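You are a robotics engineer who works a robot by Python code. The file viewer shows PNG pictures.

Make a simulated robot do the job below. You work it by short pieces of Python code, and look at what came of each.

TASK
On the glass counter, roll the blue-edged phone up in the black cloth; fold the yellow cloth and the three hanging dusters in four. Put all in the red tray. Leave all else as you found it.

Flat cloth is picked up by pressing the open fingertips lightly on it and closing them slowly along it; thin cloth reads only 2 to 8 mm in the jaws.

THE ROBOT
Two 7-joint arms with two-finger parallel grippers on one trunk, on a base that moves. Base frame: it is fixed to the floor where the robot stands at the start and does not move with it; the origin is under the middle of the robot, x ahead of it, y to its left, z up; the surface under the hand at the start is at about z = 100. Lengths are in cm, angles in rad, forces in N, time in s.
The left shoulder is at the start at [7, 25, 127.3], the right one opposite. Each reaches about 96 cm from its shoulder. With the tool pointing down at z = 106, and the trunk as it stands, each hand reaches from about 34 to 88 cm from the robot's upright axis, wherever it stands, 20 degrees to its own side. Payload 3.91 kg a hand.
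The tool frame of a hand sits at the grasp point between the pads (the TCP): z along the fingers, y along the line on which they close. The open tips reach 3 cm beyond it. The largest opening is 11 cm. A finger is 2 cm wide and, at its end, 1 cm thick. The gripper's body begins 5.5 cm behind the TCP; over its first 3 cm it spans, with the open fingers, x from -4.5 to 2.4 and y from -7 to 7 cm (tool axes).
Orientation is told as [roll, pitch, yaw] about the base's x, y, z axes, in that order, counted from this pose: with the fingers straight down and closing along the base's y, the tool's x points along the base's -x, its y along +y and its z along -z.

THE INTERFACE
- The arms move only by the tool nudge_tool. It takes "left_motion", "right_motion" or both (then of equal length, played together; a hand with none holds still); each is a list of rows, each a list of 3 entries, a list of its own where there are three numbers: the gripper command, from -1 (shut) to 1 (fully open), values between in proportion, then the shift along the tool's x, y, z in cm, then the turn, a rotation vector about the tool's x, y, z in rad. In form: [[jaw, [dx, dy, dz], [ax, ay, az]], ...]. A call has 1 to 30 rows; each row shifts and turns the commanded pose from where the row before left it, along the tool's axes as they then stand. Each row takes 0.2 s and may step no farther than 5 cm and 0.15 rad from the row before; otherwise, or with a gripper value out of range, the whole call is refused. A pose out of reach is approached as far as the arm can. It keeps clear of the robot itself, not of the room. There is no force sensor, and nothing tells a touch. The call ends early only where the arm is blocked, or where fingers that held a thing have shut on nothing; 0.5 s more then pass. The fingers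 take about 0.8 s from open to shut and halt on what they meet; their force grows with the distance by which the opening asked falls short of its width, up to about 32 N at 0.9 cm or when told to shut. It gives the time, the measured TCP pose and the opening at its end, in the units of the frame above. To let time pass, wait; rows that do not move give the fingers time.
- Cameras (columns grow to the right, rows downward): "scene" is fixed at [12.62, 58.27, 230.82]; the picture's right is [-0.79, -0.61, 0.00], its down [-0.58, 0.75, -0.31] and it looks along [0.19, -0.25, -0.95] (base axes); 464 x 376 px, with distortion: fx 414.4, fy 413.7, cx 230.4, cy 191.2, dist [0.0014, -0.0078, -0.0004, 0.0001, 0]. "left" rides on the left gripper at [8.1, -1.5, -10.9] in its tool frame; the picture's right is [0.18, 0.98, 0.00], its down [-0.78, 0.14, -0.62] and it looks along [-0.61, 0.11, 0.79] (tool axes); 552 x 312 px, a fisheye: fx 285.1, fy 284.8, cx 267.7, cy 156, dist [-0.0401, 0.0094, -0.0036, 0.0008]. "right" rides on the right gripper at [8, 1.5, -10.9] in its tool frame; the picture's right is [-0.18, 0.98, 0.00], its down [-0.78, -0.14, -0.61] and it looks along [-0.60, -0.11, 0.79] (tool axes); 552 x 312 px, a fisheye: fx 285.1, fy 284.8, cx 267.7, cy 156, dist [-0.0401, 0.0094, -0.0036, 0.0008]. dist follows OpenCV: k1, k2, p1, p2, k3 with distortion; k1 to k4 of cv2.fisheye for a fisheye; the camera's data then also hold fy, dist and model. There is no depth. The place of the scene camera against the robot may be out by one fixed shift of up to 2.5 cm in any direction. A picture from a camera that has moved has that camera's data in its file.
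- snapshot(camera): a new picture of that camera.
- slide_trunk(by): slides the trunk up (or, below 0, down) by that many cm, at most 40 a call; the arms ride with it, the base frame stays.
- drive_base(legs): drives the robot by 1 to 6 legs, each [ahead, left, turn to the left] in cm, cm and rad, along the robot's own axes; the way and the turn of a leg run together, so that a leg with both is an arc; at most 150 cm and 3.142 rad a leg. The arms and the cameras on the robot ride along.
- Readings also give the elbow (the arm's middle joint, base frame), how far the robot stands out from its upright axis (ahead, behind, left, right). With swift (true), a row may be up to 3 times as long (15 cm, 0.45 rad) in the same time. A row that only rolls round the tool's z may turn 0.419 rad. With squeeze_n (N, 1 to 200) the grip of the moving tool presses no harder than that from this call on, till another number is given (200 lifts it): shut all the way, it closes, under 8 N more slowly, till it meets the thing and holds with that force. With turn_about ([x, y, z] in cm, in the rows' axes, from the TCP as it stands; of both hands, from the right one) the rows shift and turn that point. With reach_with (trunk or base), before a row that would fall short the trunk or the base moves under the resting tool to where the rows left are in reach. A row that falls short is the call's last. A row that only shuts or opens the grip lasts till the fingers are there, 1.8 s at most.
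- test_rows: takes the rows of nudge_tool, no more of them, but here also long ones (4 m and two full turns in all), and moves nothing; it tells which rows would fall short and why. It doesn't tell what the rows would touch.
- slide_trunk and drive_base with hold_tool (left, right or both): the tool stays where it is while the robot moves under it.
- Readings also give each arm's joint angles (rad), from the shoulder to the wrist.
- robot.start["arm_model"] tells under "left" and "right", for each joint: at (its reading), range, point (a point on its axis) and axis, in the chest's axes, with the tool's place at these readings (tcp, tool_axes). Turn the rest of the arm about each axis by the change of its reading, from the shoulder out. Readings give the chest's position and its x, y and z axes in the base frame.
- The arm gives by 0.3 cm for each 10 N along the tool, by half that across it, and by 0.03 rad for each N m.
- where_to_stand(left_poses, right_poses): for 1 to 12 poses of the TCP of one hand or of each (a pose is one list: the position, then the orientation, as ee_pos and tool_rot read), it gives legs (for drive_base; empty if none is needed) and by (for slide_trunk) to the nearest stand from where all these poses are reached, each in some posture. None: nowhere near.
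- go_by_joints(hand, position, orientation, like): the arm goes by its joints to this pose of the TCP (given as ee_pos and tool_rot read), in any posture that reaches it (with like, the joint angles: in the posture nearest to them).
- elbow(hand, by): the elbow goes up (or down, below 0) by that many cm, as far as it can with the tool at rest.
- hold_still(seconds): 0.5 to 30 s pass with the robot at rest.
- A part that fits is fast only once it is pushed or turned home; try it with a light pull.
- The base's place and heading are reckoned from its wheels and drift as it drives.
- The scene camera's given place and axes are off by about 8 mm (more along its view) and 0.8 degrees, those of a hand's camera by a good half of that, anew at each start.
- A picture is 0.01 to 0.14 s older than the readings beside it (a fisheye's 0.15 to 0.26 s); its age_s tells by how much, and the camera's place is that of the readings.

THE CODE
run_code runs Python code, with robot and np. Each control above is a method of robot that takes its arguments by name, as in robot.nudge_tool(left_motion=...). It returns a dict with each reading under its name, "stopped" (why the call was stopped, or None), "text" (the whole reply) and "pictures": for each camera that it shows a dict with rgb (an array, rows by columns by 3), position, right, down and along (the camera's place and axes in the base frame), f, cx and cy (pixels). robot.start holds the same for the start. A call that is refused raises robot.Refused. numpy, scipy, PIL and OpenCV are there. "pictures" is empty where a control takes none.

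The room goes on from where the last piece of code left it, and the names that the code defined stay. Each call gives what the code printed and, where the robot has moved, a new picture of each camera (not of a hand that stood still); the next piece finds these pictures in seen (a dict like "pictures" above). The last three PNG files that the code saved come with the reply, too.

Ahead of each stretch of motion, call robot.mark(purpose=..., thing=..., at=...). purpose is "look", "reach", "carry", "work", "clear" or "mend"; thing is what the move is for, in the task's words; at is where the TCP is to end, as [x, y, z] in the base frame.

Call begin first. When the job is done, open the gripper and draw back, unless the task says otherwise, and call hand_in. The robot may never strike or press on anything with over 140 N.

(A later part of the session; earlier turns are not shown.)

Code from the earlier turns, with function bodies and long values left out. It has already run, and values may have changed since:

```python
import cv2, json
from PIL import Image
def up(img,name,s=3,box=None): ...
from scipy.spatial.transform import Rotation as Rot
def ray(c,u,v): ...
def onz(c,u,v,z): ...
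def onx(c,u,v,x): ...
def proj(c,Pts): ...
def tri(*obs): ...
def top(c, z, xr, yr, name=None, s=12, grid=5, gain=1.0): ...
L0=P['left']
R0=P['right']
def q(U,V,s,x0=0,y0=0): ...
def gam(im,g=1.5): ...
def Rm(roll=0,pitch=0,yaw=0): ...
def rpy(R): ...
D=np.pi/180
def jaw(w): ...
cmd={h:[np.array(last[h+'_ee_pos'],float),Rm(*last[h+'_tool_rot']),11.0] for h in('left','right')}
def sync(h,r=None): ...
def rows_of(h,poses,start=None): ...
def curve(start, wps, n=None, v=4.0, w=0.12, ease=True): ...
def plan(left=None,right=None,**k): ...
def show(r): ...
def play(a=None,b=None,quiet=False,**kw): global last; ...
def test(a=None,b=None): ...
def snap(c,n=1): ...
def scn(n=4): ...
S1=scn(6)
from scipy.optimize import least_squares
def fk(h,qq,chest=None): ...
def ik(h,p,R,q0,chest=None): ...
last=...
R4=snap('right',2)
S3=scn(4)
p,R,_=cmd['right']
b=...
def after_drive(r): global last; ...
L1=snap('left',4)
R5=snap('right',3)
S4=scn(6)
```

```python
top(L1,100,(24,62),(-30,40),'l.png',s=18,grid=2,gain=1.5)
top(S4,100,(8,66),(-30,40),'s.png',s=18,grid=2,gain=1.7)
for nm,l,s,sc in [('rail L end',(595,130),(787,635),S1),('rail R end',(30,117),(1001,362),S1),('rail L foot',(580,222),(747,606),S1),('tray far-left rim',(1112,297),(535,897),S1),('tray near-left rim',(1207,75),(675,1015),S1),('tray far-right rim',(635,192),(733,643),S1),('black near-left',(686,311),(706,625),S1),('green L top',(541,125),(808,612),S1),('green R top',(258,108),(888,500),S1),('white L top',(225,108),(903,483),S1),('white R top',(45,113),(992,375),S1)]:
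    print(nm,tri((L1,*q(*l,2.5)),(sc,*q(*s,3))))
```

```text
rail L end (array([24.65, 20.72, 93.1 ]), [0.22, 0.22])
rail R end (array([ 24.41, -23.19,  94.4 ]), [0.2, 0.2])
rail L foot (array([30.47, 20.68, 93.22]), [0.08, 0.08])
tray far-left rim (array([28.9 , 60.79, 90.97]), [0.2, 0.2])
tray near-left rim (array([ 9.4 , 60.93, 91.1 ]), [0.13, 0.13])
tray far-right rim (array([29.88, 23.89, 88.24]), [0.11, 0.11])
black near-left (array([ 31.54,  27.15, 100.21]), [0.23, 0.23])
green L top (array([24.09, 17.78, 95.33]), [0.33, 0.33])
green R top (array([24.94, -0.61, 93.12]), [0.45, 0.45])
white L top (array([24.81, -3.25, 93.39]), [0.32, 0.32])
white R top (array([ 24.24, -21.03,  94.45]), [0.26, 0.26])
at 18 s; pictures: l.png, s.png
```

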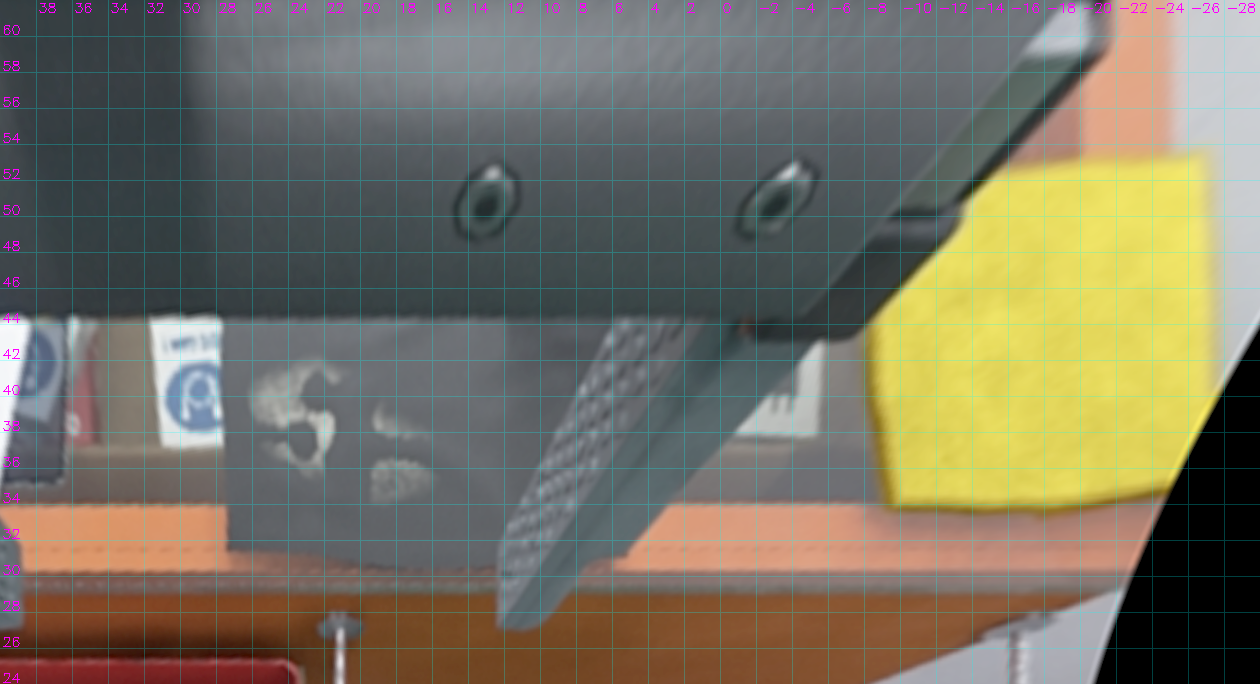

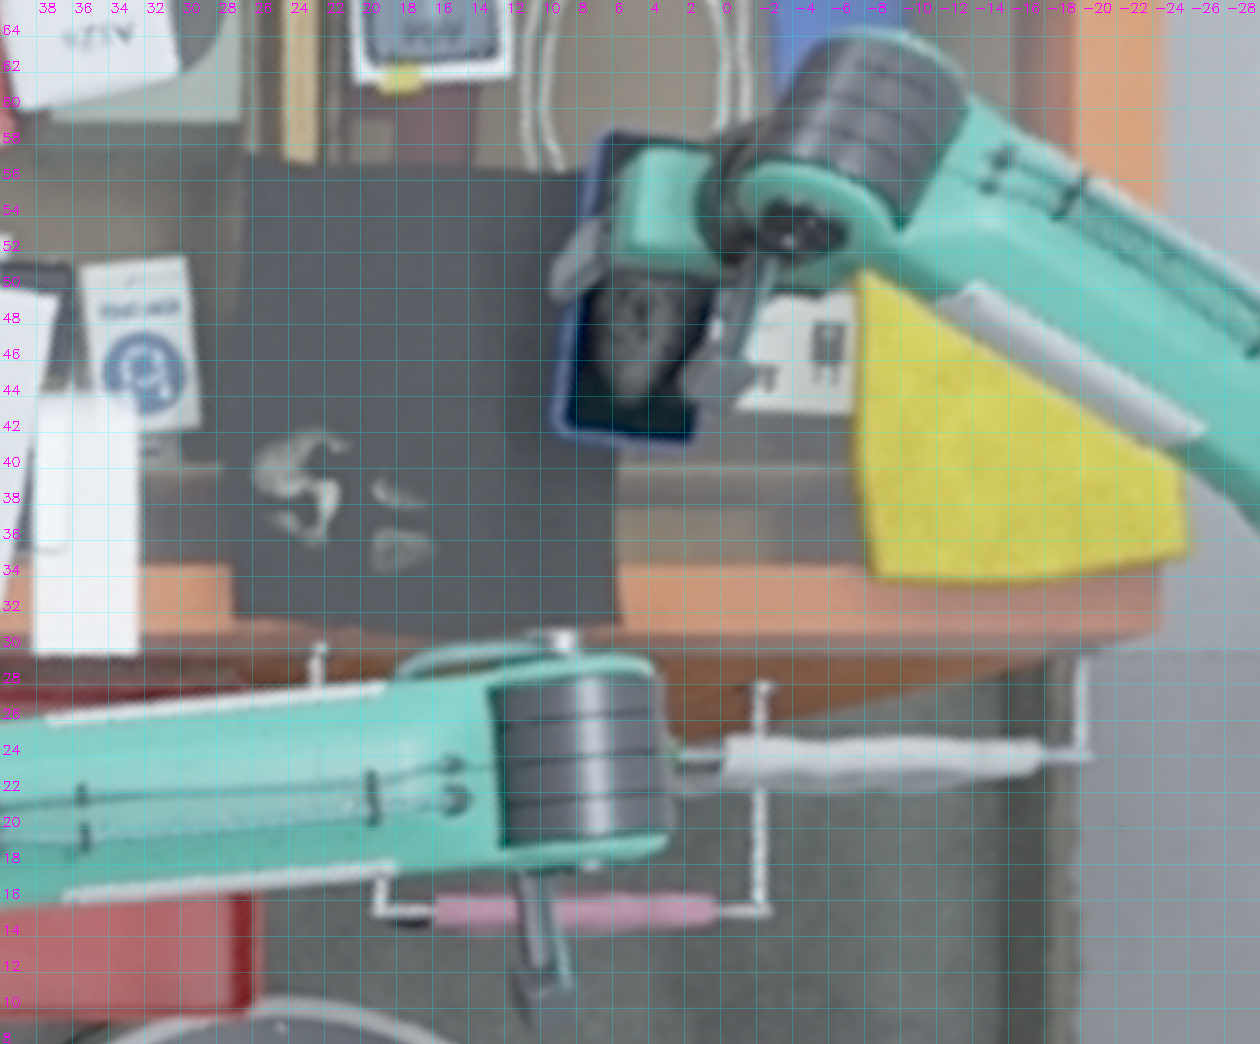

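```python
robot.mark(purpose='carry',thing='blue-edged phone',at=[43.8,16.1,103.85])
a,b=plan(right=[((44.2,15.6,107.5),Rm(yaw=82*D),0),((43.8,16.1,105.2),Rm(yaw=88*D),0)],v=3,w=.14)
b+=curve(b[-1],[((43.8,16.1,103.85),None,0)],n=2)
test(None,b); play(None,b)
R6=snap('right',3);S5=scn(4)
top(R6,100.5,(26,62),(0,32),'r.png',s=25,grid=2,gain=1.5)
top(S5,100.5,(26,62),(0,32),'s.png',s=25,grid=2,gain=1.7)
```

```text
every row is in reach
left cmd [ 20.01  24.52 121.58] meas [20.01, 24.51, 121.59] [-0.1 -0.1 -0.3] open 10.99 elb [14.71, 60.6, 135.01] q [ 1.85  0.89 -1.42  2.34  1.95 -1.71  1.49]
right cmd [ 43.8   16.1  103.85] meas [43.79, 16.1, 103.86] [ 0.1  0.  88.1] open 7.56 elb [28.4, -17.99, 122.79] q [ 1.46  0.02 -1.51  1.24  1.44 -1.59 -0.33]
t 21.6 stopped None base [-18.38, 5.9, -0.008] chest z 127.21 out [68.0, 29.0, 62.0, 31.0]
at 22 s; pictures: scene, right, r.png, s.png
```

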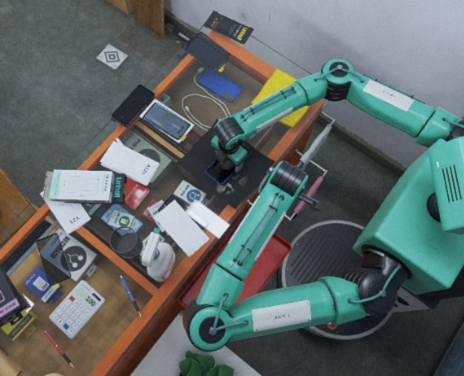

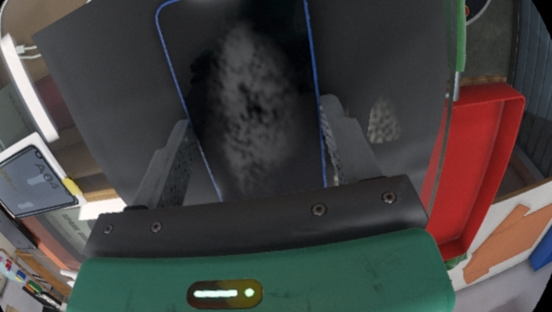

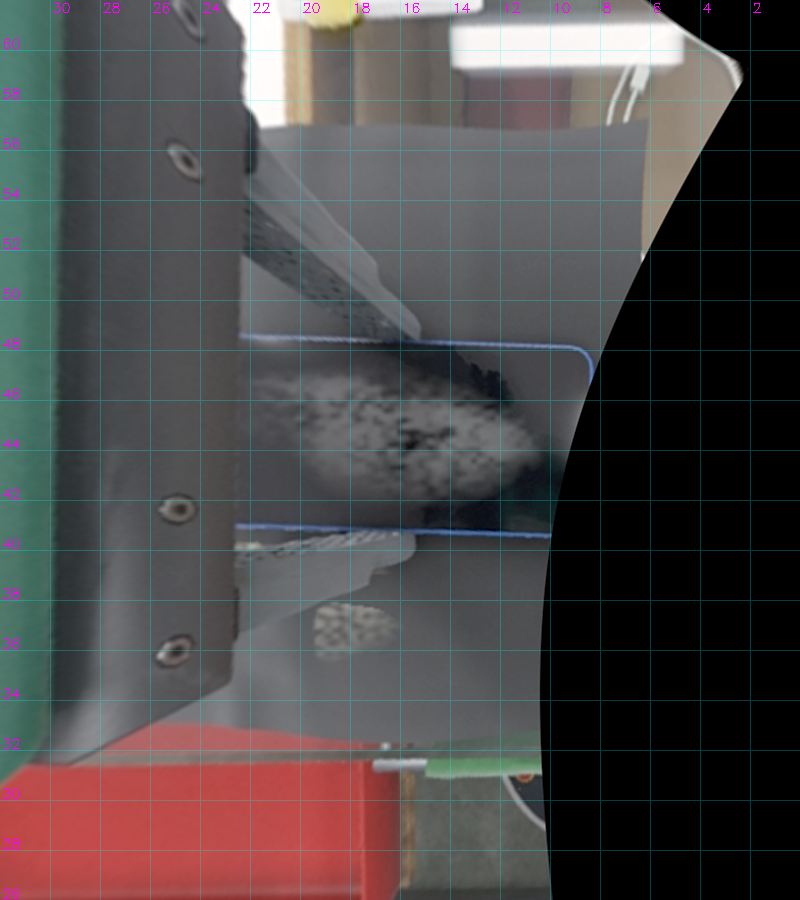

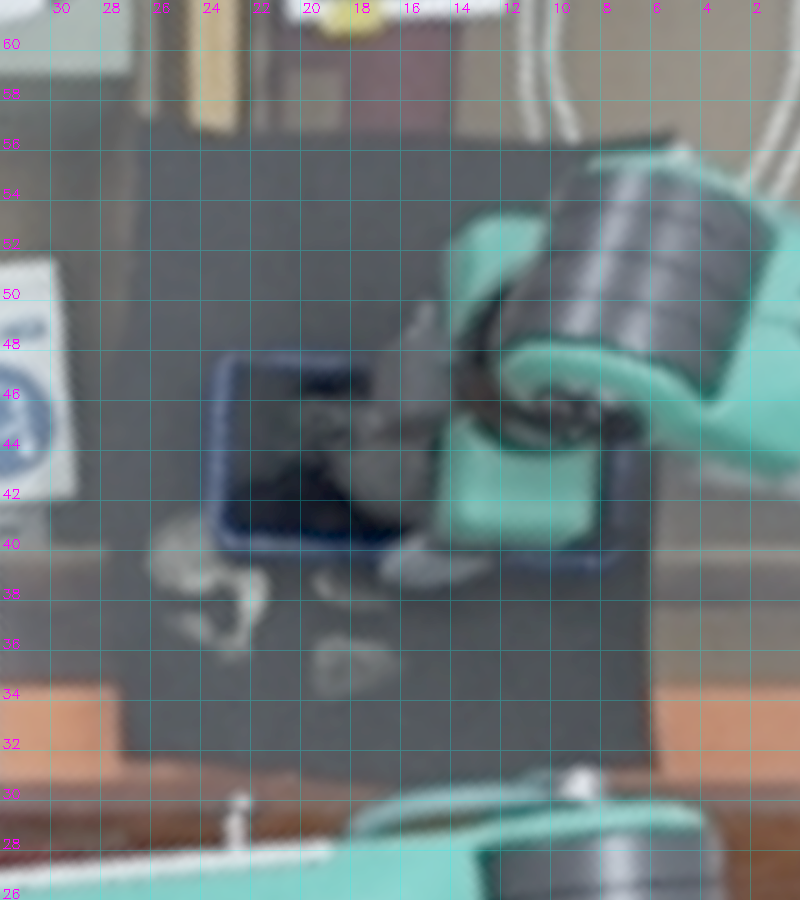

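```python
def crops(img,boxes,s=12,g=1.5):
    return np.hstack([np.array(Image.fromarray(gam(img[y0:y1,x0:x1],g)).resize(((x1-x0)*s,(y1-y0)*s),Image.BICUBIC)) for x0,y0,x1,y1 in boxes])
Image.fromarray(crops(R0['rgb'],[(135,115,190,175),(335,80,390,140)])).save('r.png')
Image.fromarray(crops(L1['rgb'],[(125,70,180,130),(345,105,400,165)])).save('l.png')
```

```text
at 22 s; pictures: r.png, l.png
```

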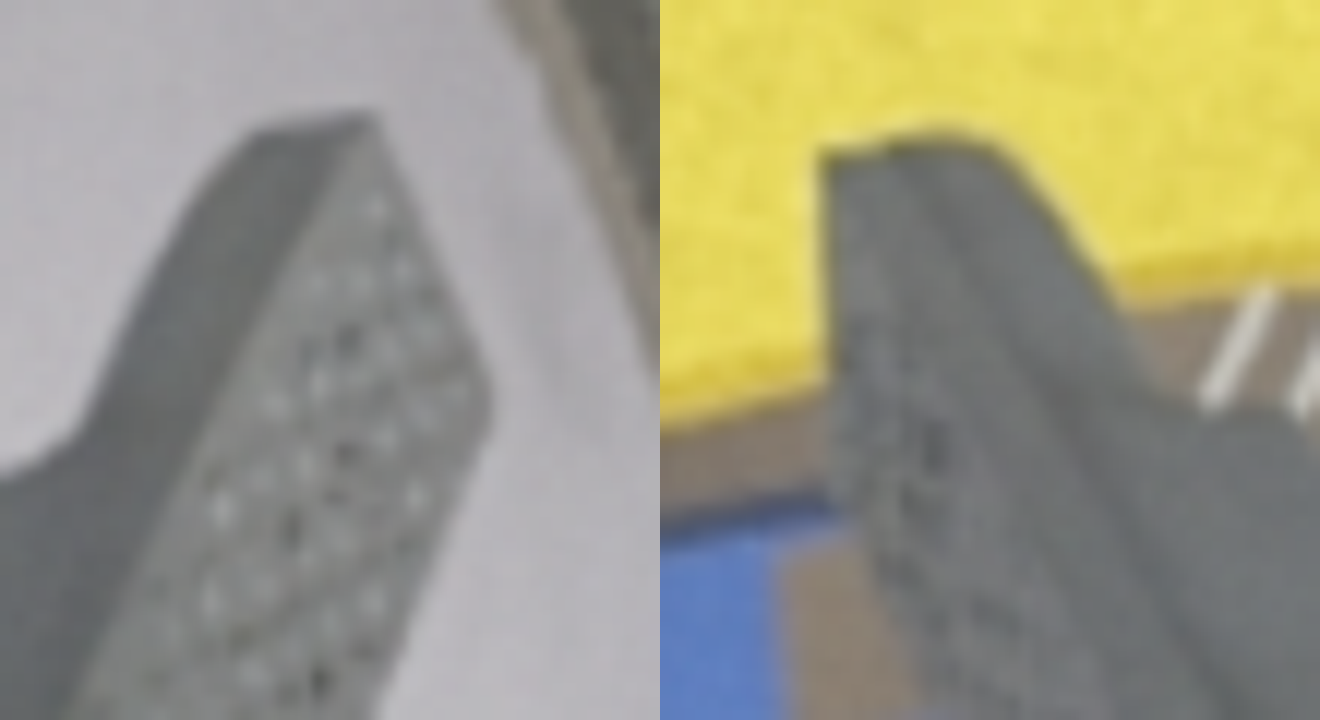

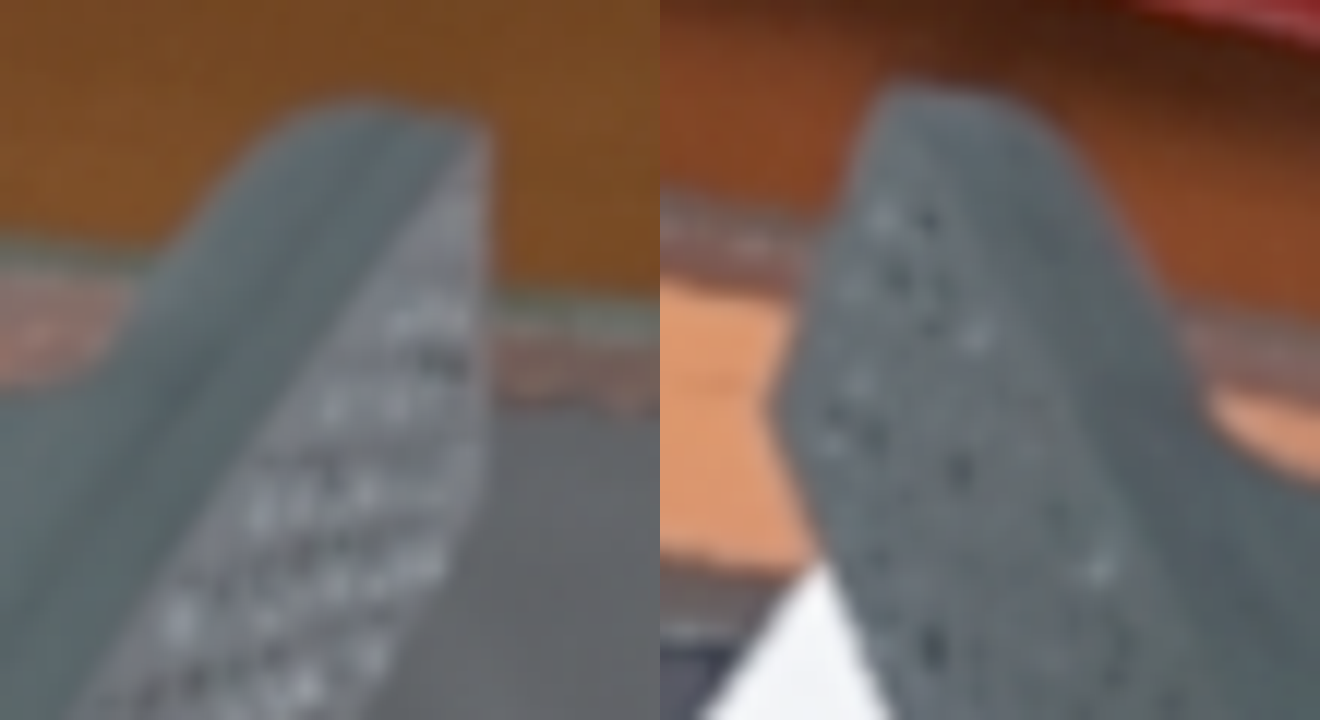

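```python
def tipsol(c,p,R,px):
    o=R.T@(np.array(c['position'])-p); ds=[R.T@ray(c,*u) for u in px]
    pts=np.array([o+d*(3-o[2])/d[2] for d in ds]); print('cam in tool',o.round(2)); print(pts.round(2))
    def f(x):
        oo=o+x[:3]; P_=np.array([oo+d*(3-oo[2])/d[2] for d in ds])[:,:2]
        return (P_-np.array([[x[3],-5.5],[-x[3],-5.5],[x[3],5.5],[-x[3],5.5]])).ravel()
    s=least_squares(f,[0,0,0,1.]); print(s.x.round(2),s.fun.round(2)); return s.x[:3]
st=robot.start
oR=tipsol(R0,np.array(st['right_ee_pos']),Rm(*st['right_tool_rot']),[q(378,108,12,135,115),q(500,405,12,135,115),q(818-660,148,12,335,80),q(830-660,490,12,335,80)])
oL=tipsol(L0,np.array(st['left_ee_pos']),Rm(*st['left_tool_rot']),[q(495,122,12,125,70),q(490,480,12,125,70),q(885-660,80,12,345,105),q(762-660,405,12,345,105)])
```

```text
cam in tool [  8.06   1.5  -10.86]
[[ 0.91 -5.96  3.  ]
 [-0.96 -5.98  3.  ]
 [ 1.05  4.66  3.  ]
 [-0.81  4.66  3.  ]]
[ 0.23  0.73 -0.48  0.96] [-0.07  0.01 -0.08 -0.01  0.07 -0.    0.08 -0.  ]
cam in tool [  8.01  -1.47 -10.87]
[[ 1.55 -5.97  3.  ]
 [-0.35 -5.99  3.  ]
 [ 1.57  5.27  3.  ]
 [-0.36  5.3   3.  ]]
[-0.77  0.37  0.32  0.94] [-0.01  0.01  0.01 -0.01  0.01 -0.02 -0.01  0.02]
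at 22 s; pictures: none, as the robot has not moved
```

```python
COFF={'right':oR,'left':oL}
def hc(h,n=3):
    p=snap(h,n); R=Rm(*last[h+'_tool_rot']); p['position']=np.array(p['position'])+R@COFF[h]; return p
robot.mark(purpose='clear',thing='blue-edged phone',at=[43.8,16.1,106.5])
p,R,_=cmd['right']
play(None,[(p,R,9.2)],quiet=True,squeeze_n=200)
robot.mark(purpose='reach',thing='black cloth',at=[33.2,7.8,103.4])
YL=Rm(yaw=-91*D);YR=Rm(yaw=89*D)
a,b=plan(left=[((26,26,116),Rm(yaw=-50*D),7),((33.3,25.2,106),YL,3.6)],right=[((43.7,16,106.5),None,9.2),((38,11,108),None,5),((33.3,7.8,106),YR,3.6)],w=.14)
test(a,b); play(a,b)
Lc=hc('left');Rc=hc('right')
top(Lc,100.5,(24,52),(8,32),'l.png',s=30,grid=1,gain=1.5)
top(Rc,100.5,(24,52),(0,24),'r.png',s=30,grid=1,gain=1.5)
```

```text
every row is in reach
left cmd [ 33.3  25.2 106. ] meas [33.23, 25.18, 105.95] [  0.    0.2 -91. ] open 3.59 elb [17.59, 58.8, 125.0] q [ 1.49  0.83 -1.53  2.02  1.51 -1.58 -0.38]
right cmd [ 33.3   7.8 106. ] meas [33.3, 7.77, 106.05] [-0.1 -0.1 88.7] open 3.78 elb [27.2, -28.9, 122.89] q [ 1.45  0.29 -1.49  1.78  1.47 -1.64 -0.08]
t 25.3 stopped None base [-18.38, 5.9, -0.008] chest z 127.23 out [57.0, 29.0, 60.0, 41.0]
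at 25 s; pictures: scene, right, left, l.png, r.png
```

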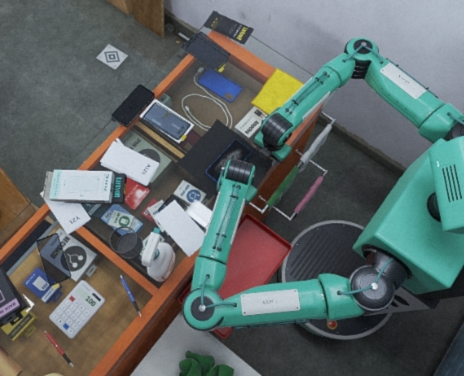

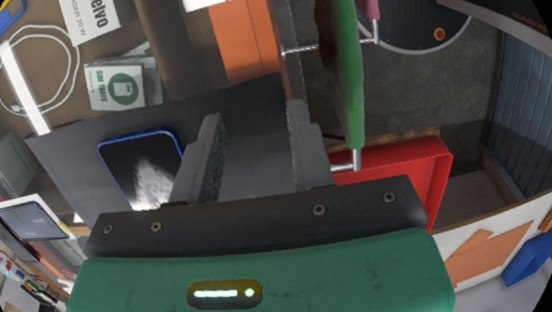

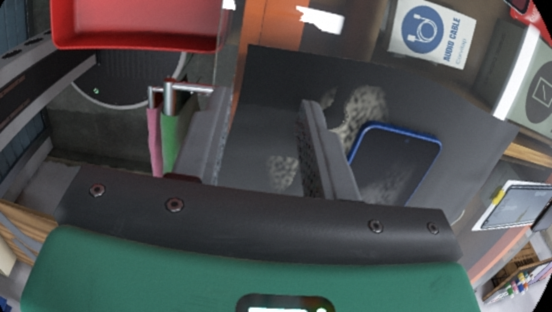

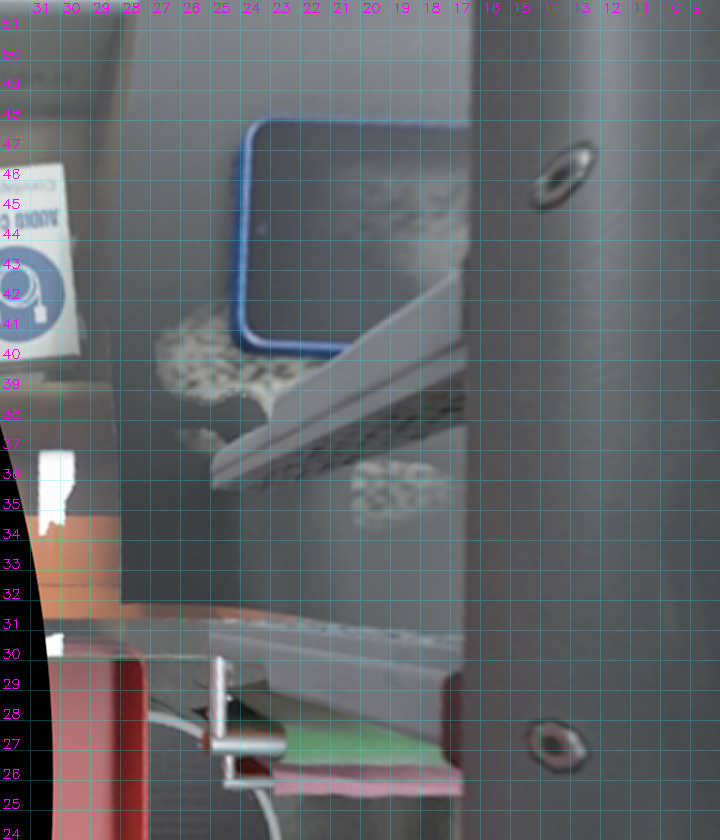

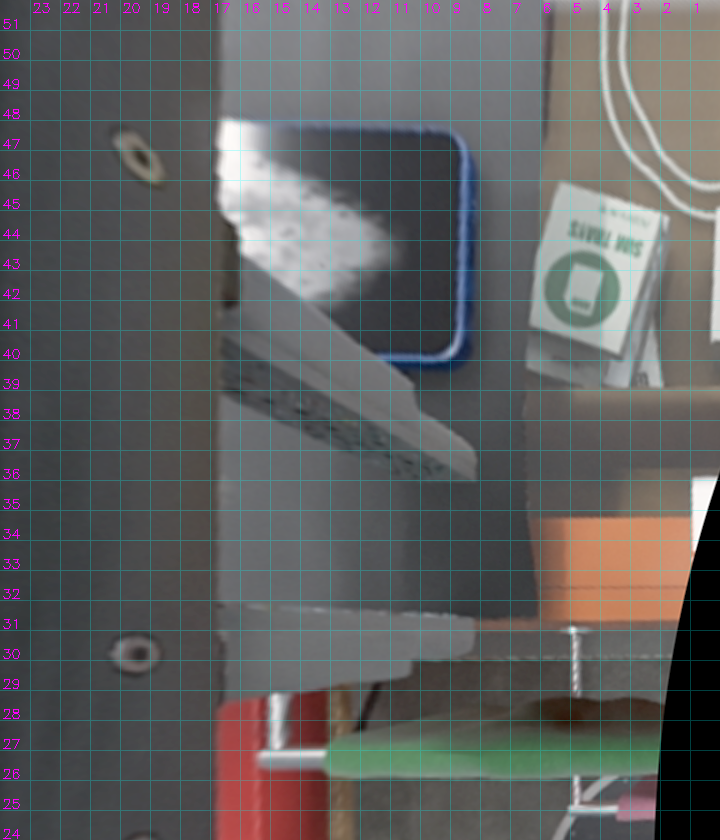

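```python
a,b=plan(left=[((33.95,26.0,104.4),None,3.0)],right=[((33.5,8.1,104.4),None,3.0)],n=2)
a+=curve(a[-1],[((33.95,26.0,103.4),None,3.0)],n=2); b+=curve(b[-1],[((33.5,8.1,103.4),None,3.0)],n=2)
play(a,b)
def pair(name='z.png',s=2.5,g=1.5,box=(120,0,440,220),n=2):
    A=snap('left',n)['rgb'];B=snap('right',n)['rgb'];x0,y0,x1,y1=box
    up(gam(np.hstack([A[y0:y1,x0:x1],B[y0:y1,x0:x1]]),g),name,s)
pair()
```

```text
left cmd [ 33.95  26.   103.4 ] meas [33.93, 25.91, 103.48] [ -0.1   0.1 -91.1] open 3.0 elb [17.29, 59.09, 124.31] q [ 1.46  0.83 -1.56  2.    1.47 -1.54 -0.42]
right cmd [ 33.5   8.1 103.4] meas [33.46, 8.1, 103.46] [ 0.   0.  88.7] open 2.97 elb [27.11, -28.6, 121.51] q [ 1.42  0.28 -1.52  1.76  1.42 -1.61 -0.09]
t 26.5 stopped None base [-18.38, 5.9, -0.008] chest z 127.34 out [58.0, 29.0, 60.0, 40.0]
at 26 s; pictures: scene, right, left, z.png
```

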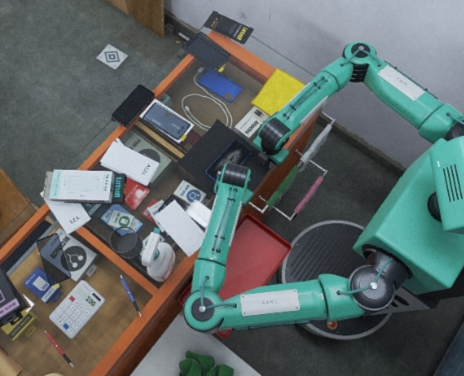

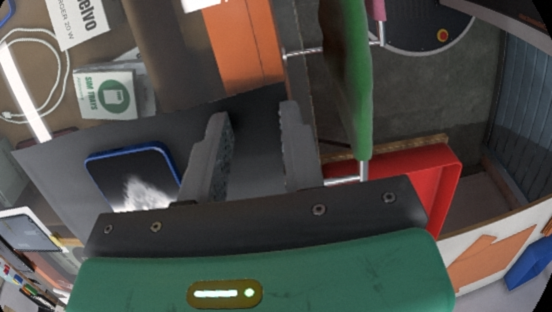

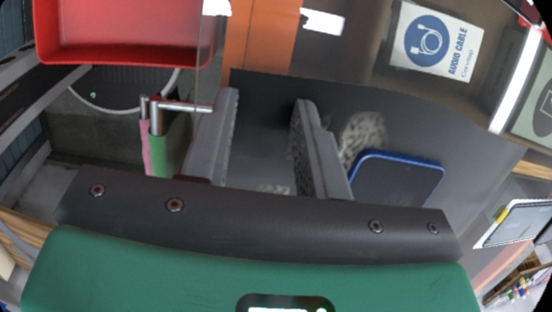

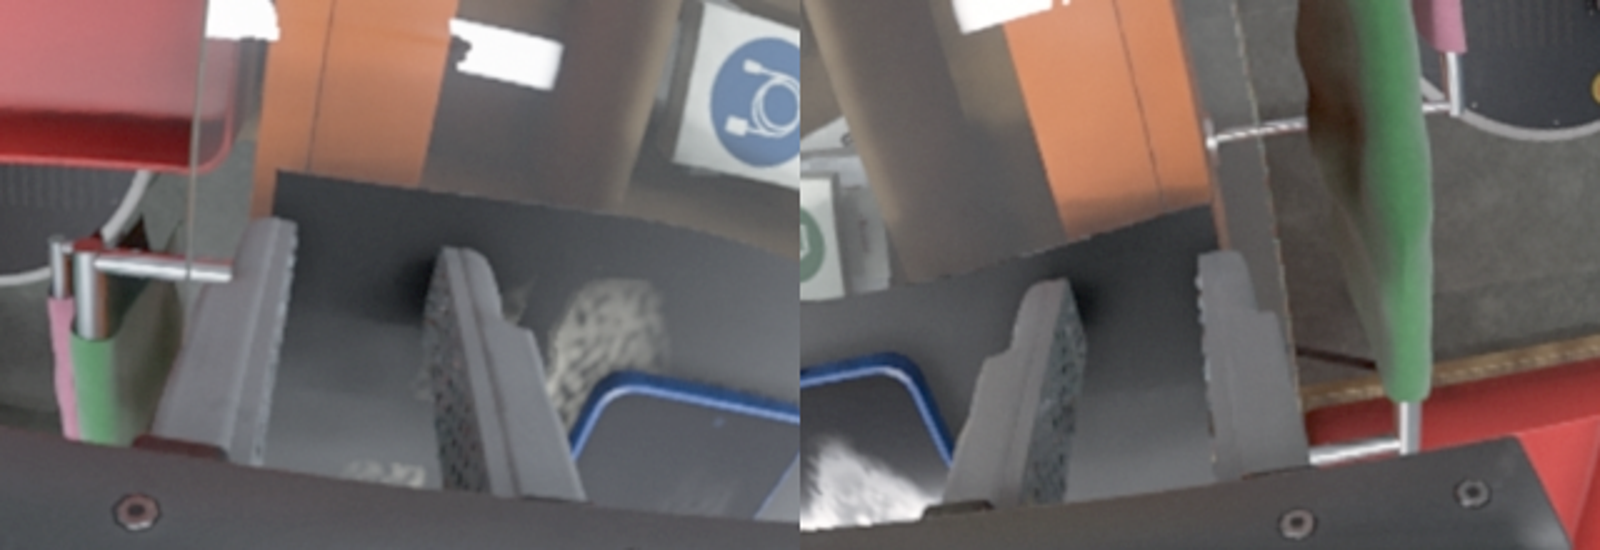

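```python
robot.mark(purpose='work',thing='black cloth',at=[35,8.1,103.2])
def pinch_rows(h,dz,drift,steps=6):
    p,R,w=cmd[h]; p=p+[0,0,dz]; out=[(p,R,w)]
    for i in range(1,steps+1):
        out.append((p+np.array(drift)*i/steps,R,w*(1-i/steps)))
    out.append(out[-1]); return out
play(pinch_rows('left',-.2,[1.3,0,0]),pinch_rows('right',-.2,[1.3,0,0]))
pair()
```

```text
left cmd [ 35.25  26.   103.2 ] meas [35.21, 25.89, 103.47] [  0.   -0.2 -91. ] open 0.73 elb [17.6, 58.7, 124.11] q [ 1.46  0.82 -1.56  1.95  1.47 -1.53 -0.45]
right cmd [ 34.8   8.1 103.2] meas [34.78, 8.11, 103.45] [ 0.1  0.  88.8] open 0.68 elb [27.11, -28.28, 121.61] q [ 1.42  0.28 -1.51  1.72  1.43 -1.61 -0.12]
t 28.2 stopped None base [-18.38, 5.9, -0.008] chest z 127.35 out [59.0, 29.0, 60.0, 40.0]
at 28 s; pictures: scene, right, left, z.png
```

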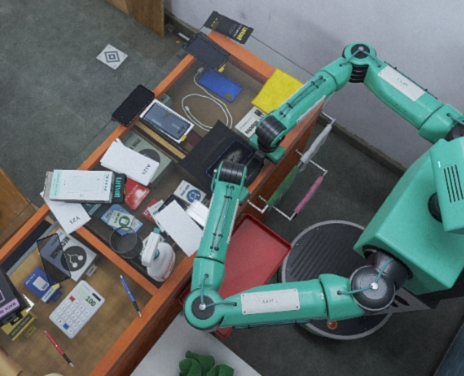

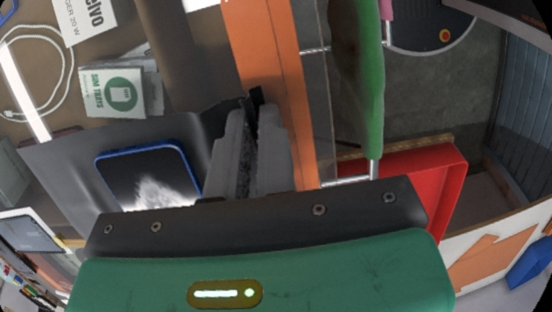

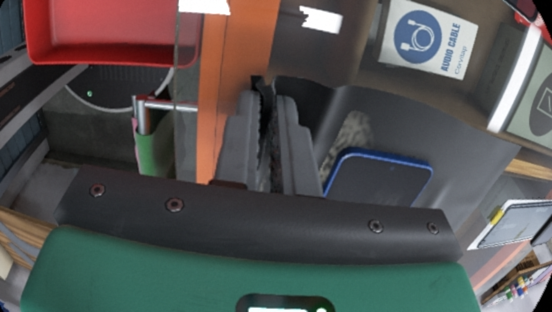

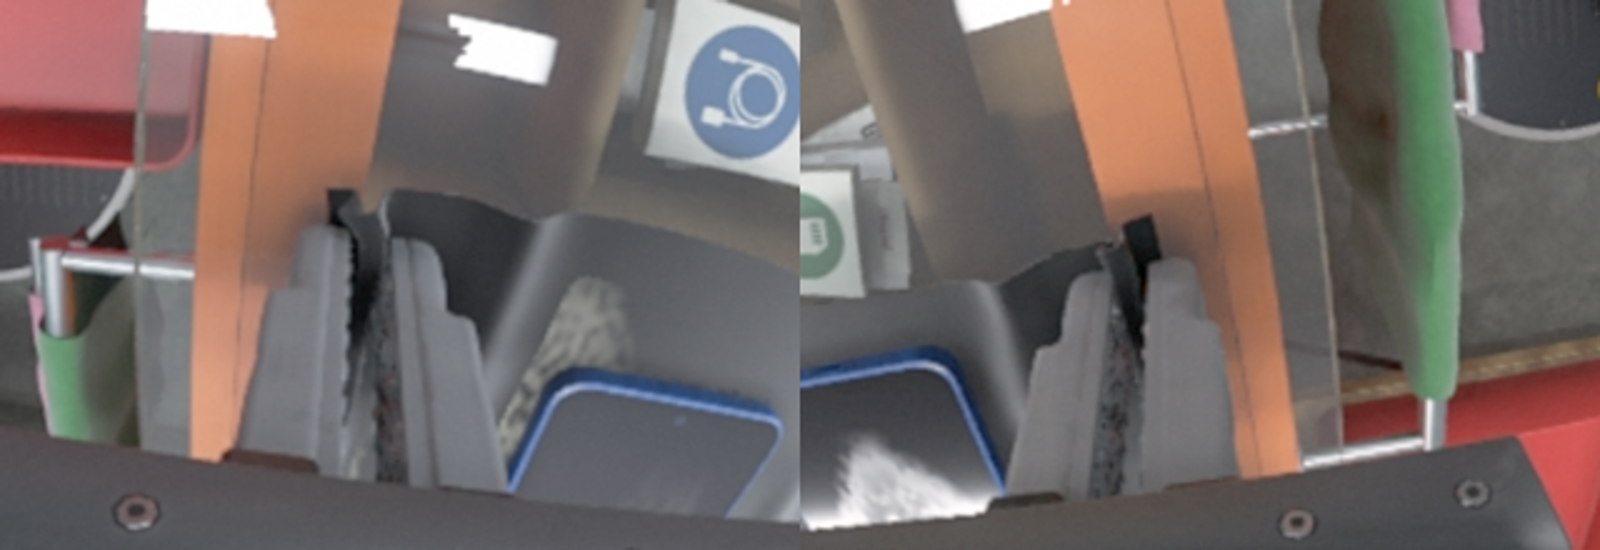

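```python
def tip(x,y,z,R): return np.array([x,y,z])-3*R[:,2]
def RP(pitch,yaw): return Rot.from_euler('y',pitch*D).as_matrix()@Rm(yaw=yaw*D)
def wp(x,y,z,pitch,yaw,w): R=RP(pitch,yaw); return (tip(x,y,z,R),R,w)
robot.mark(purpose='work',thing='black cloth',at=[45.3,8.0,105])
def arc(x0,y,yaw): return [wp(x0-3.8,y,102.8,0,yaw,0),wp(x0-1.2,y,104.9,6,yaw,0),wp(x0+2.2,y-.05,104.2,16,yaw,0),wp(x0+4.2,y-.1,102.4,25,yaw,0)]
a,b=plan(left=arc(40.3,26,-91),right=arc(39.9,8.1,89),v=1.8)
test(a,b);play(a,b)
pair(box=(60,0,500,220),s=1.8)
```

```text
every row is in reach
left cmd [ 45.77  25.9  105.12] meas [45.73, 25.75, 105.19] [-24.9  -0.4 -91. ] open 0.73 elb [24.5, 49.11, 124.49] q [ 1.49  0.52 -1.56  1.26  1.81 -1.84 -0.82]
right cmd [ 45.37   8.   105.12] meas [45.37, 7.99, 105.14] [24.7  0.4 89. ] open 0.68 elb [28.3, -19.99, 122.08] q [ 1.44  0.07 -1.44  0.99  1.74 -1.85 -0.59]
t 31.1 stopped None base [-18.38, 5.9, -0.008] chest z 127.26 out [78.0, 29.0, 51.0, 34.0]
at 31 s; pictures: scene, right, left, z.png
```

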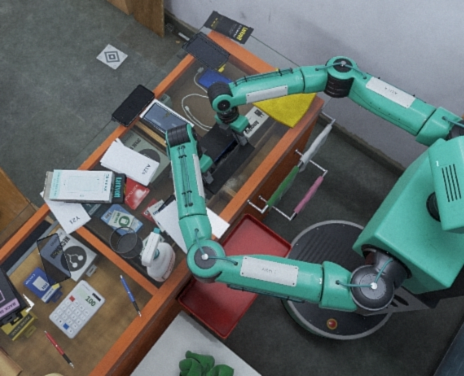

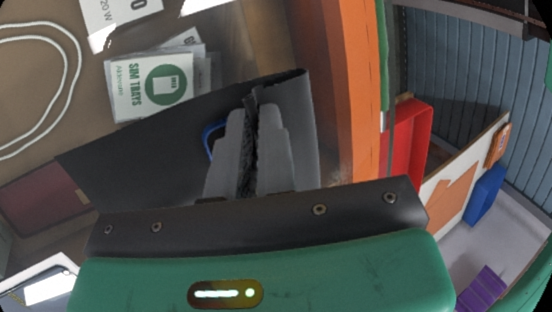

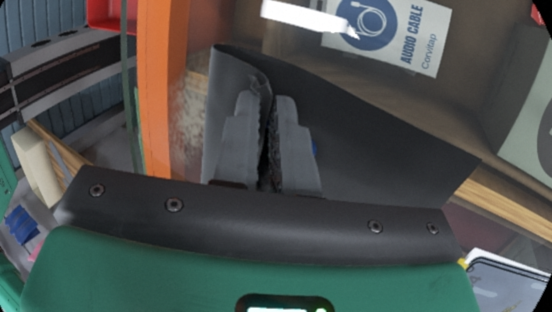

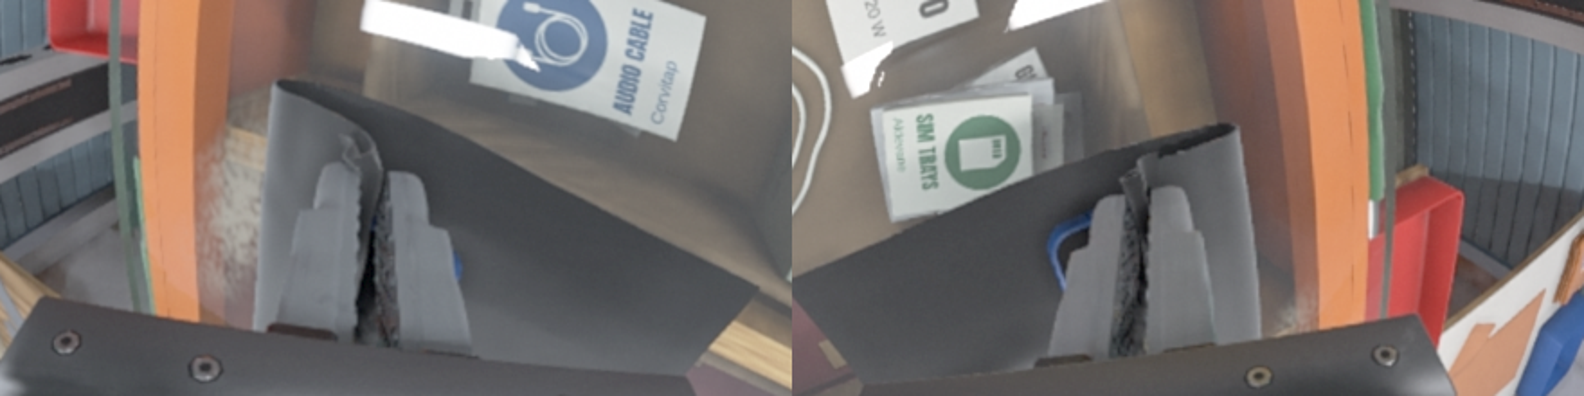

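```python
def both(z,xr,yr,s=25,g=1.7,grid=1,name='z.png',scene=True):
    global Lc,Rc,Sc
    Lc=hc('left');Rc=hc('right');Sc=scn(5)
    ims=[top(c,z,xr,yr,None,s=s,grid=grid,gain=g) for c in (Lc,Rc)]
    Image.fromarray(np.hstack(ims)).save(name)
    if scene: top(Sc,z,xr,yr,'s.png',s=s,grid=grid*2,gain=g)
both(101,(32,60),(2,32))
```

```text
at 31 s; pictures: z.png, s.png
```

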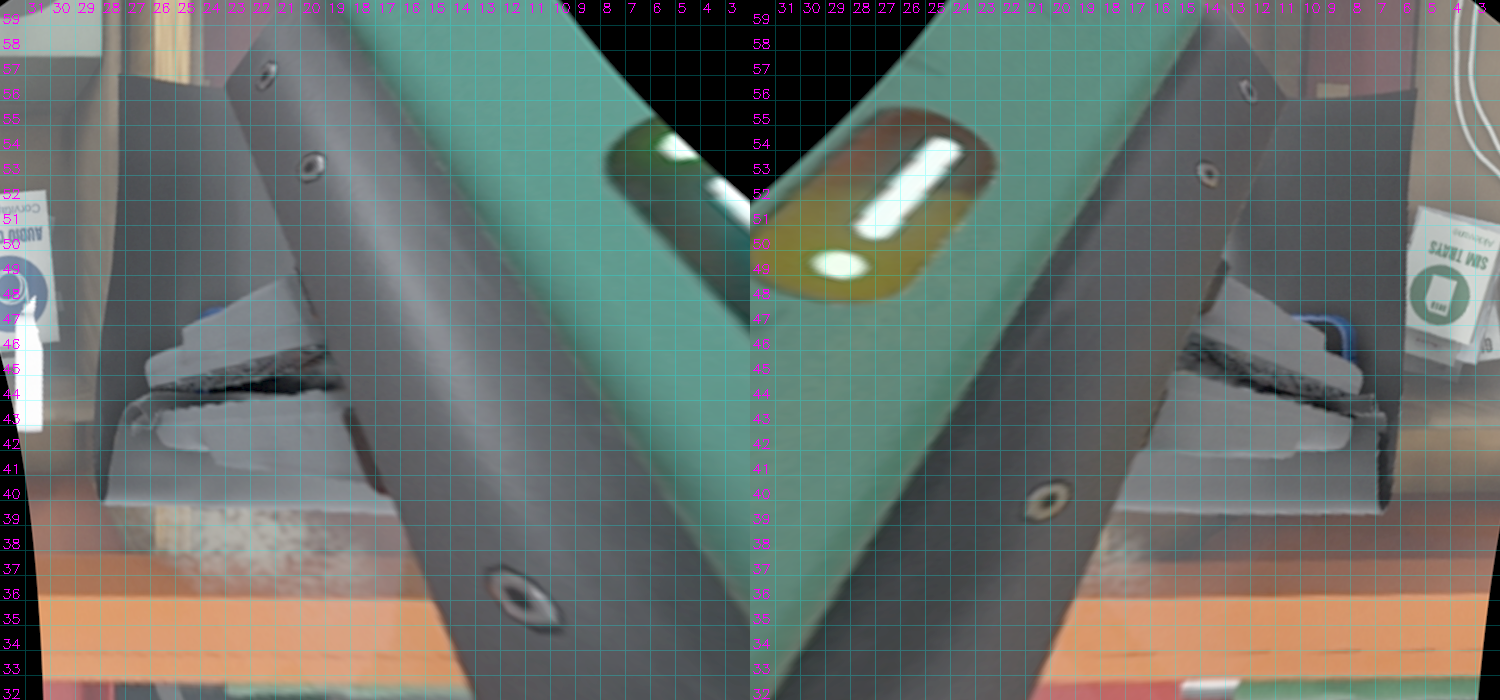

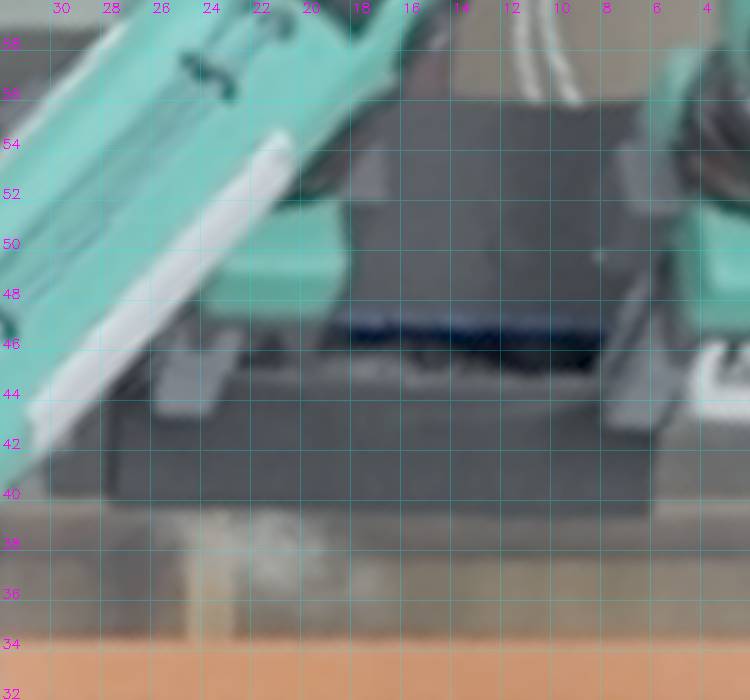

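```python
robot.mark(purpose='work',thing='black cloth',at=[49,8,105.2])
def rel(x0,y,yaw): return [wp(x0+4.5,y,102.5,20,yaw,2.2)]
a,b=plan(left=rel(40.3,25.9,-91),right=rel(39.9,8.0,89),n=2)
a+=curve(a[-1],[wp(50,25.7,102.2,0,-91,3)],n=4);b+=curve(b[-1],[wp(49.6,7.9,102.2,0,89,3)],n=4)
a+=curve(a[-1],[wp(54.6,25.4,103,0,-91,3)],n=2);b+=curve(b[-1],[wp(54.4,7.6,103,0,89,3)],n=2)
test(a,b);play(a,b)
both(100.6,(36,60),(2,32))
```

```text
every row is in reach
left cmd [ 54.6  25.4 106. ] meas [54.49, 25.33, 106.07] [  0.    0.1 -91. ] open 3.02 elb [24.92, 48.4, 126.01] q [ 1.53  0.5  -1.56  1.23  1.54 -1.56 -0.86]
right cmd [ 54.4   7.6 106. ] meas [54.42, 7.51, 106.01] [ 0.  -0.1 88.9] open 2.89 elb [28.61, -19.8, 124.71] q [ 1.5   0.06 -1.49  0.95  1.47 -1.59 -0.67]
t 33.2 stopped None base [-18.38, 5.9, -0.008] chest z 127.22 out [78.0, 29.0, 50.0, 33.0]
at 33 s; pictures: scene, right, left, z.png, s.png
```

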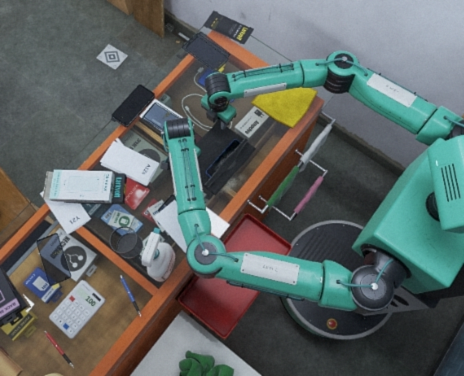

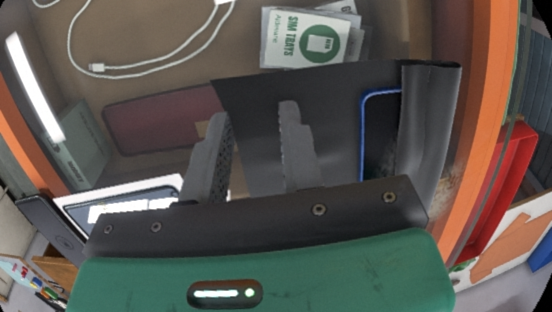

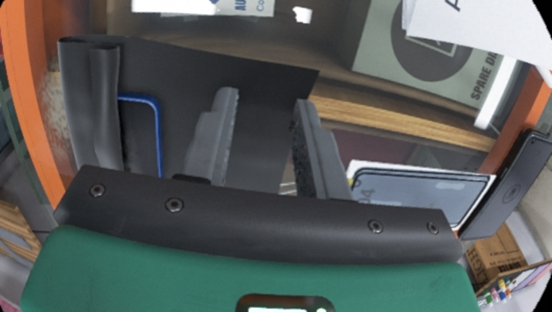

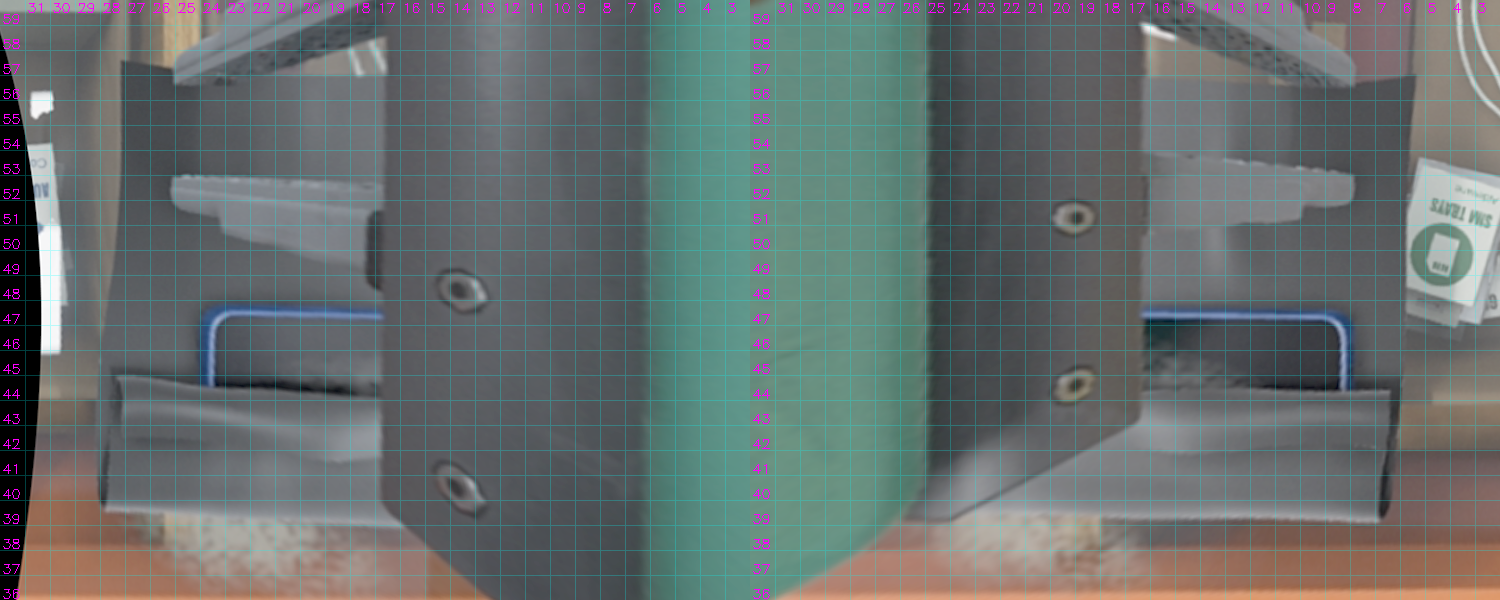

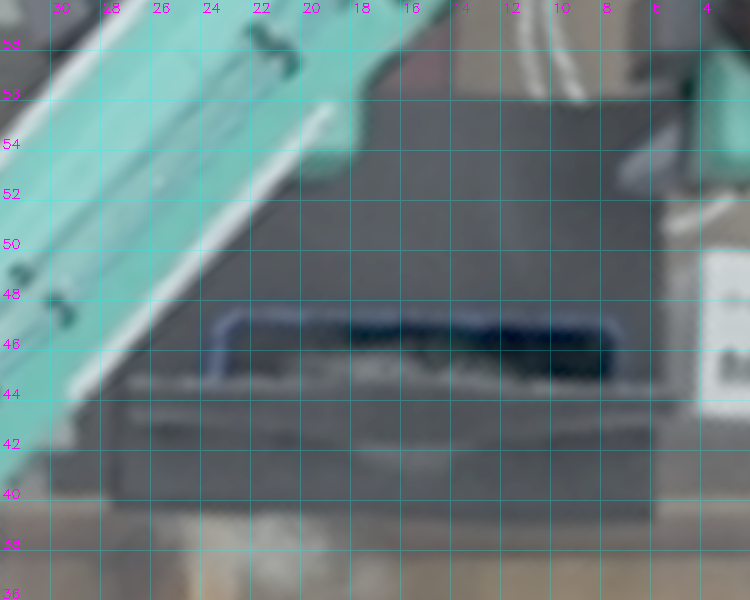

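```python
A=snap('left',6)['rgb'];B=snap('right',6)['rgb']
up(gam(np.hstack([A[20:180,45:175],B[45:205,350:480]]),1.8),'z.png',6)
```

```text
at 33 s; pictures: z.png
```

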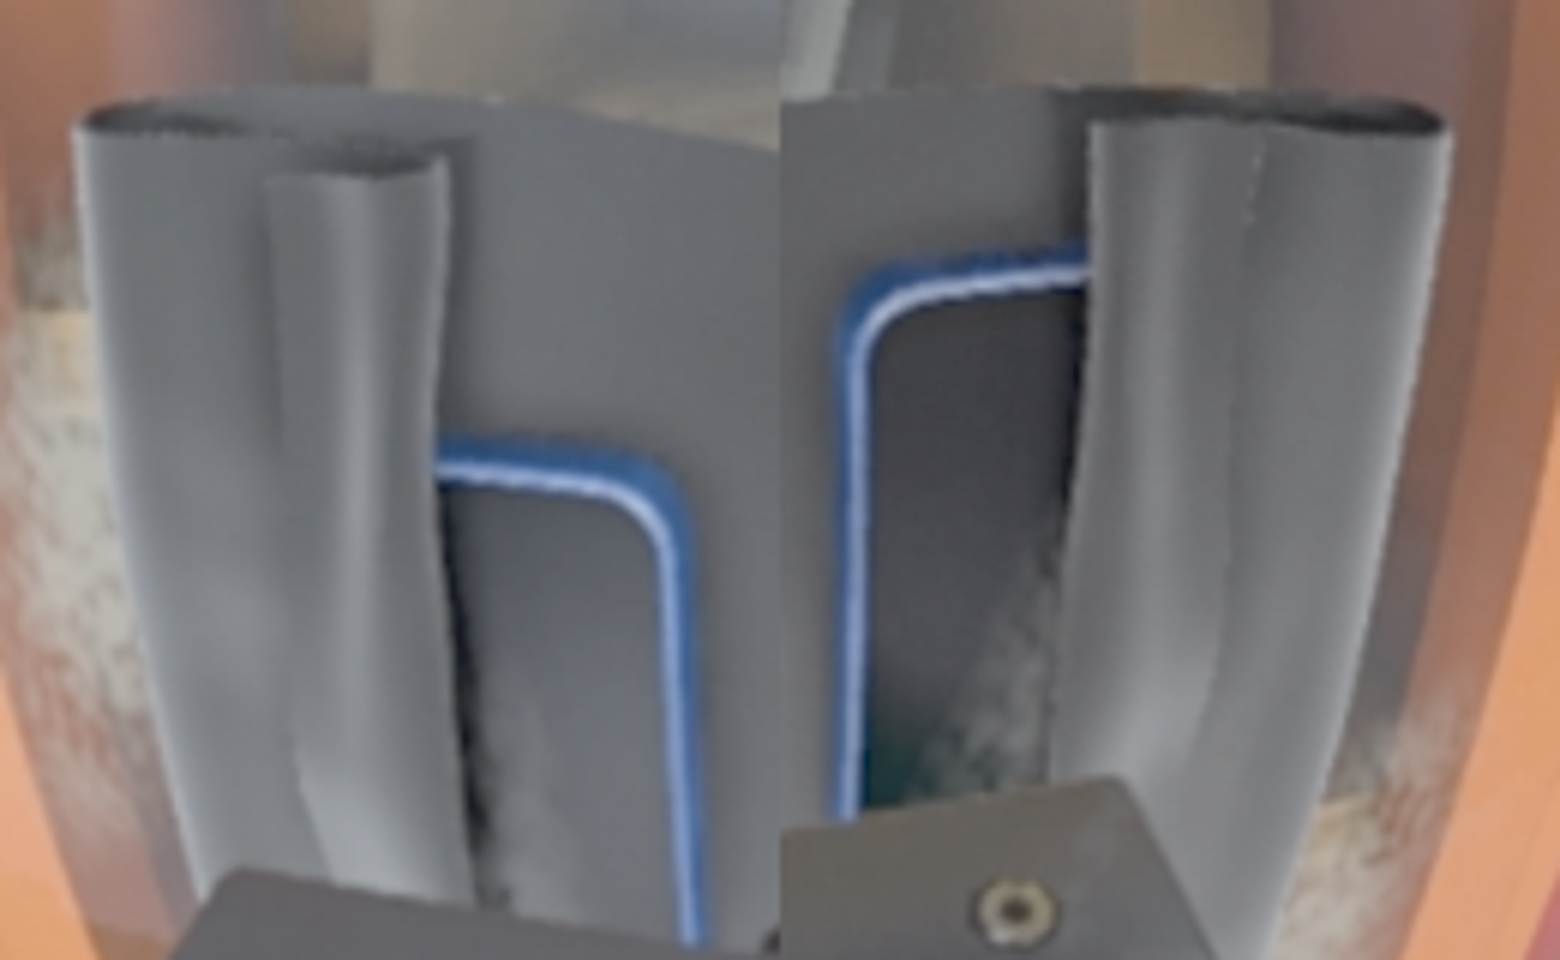

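```python
Lc=hc('left',6);Rc=hc('right',6)
def clahe(c):
    c=dict(c);g=cv2.cvtColor(c['rgb'],cv2.COLOR_RGB2LAB);g[...,0]=cv2.createCLAHE(4,(6,4)).apply(g[...,0]);c['rgb']=cv2.cvtColor(g,cv2.COLOR_LAB2RGB);return c
Image.fromarray(np.hstack([top(clahe(Lc),101.7,(38,50),(16,30),None,s=50,grid=1),top(clahe(Rc),101.7,(38,50),(4,18),None,s=50,grid=1)])).save('z.png')
```

```text
at 33 s; pictures: z.png
```

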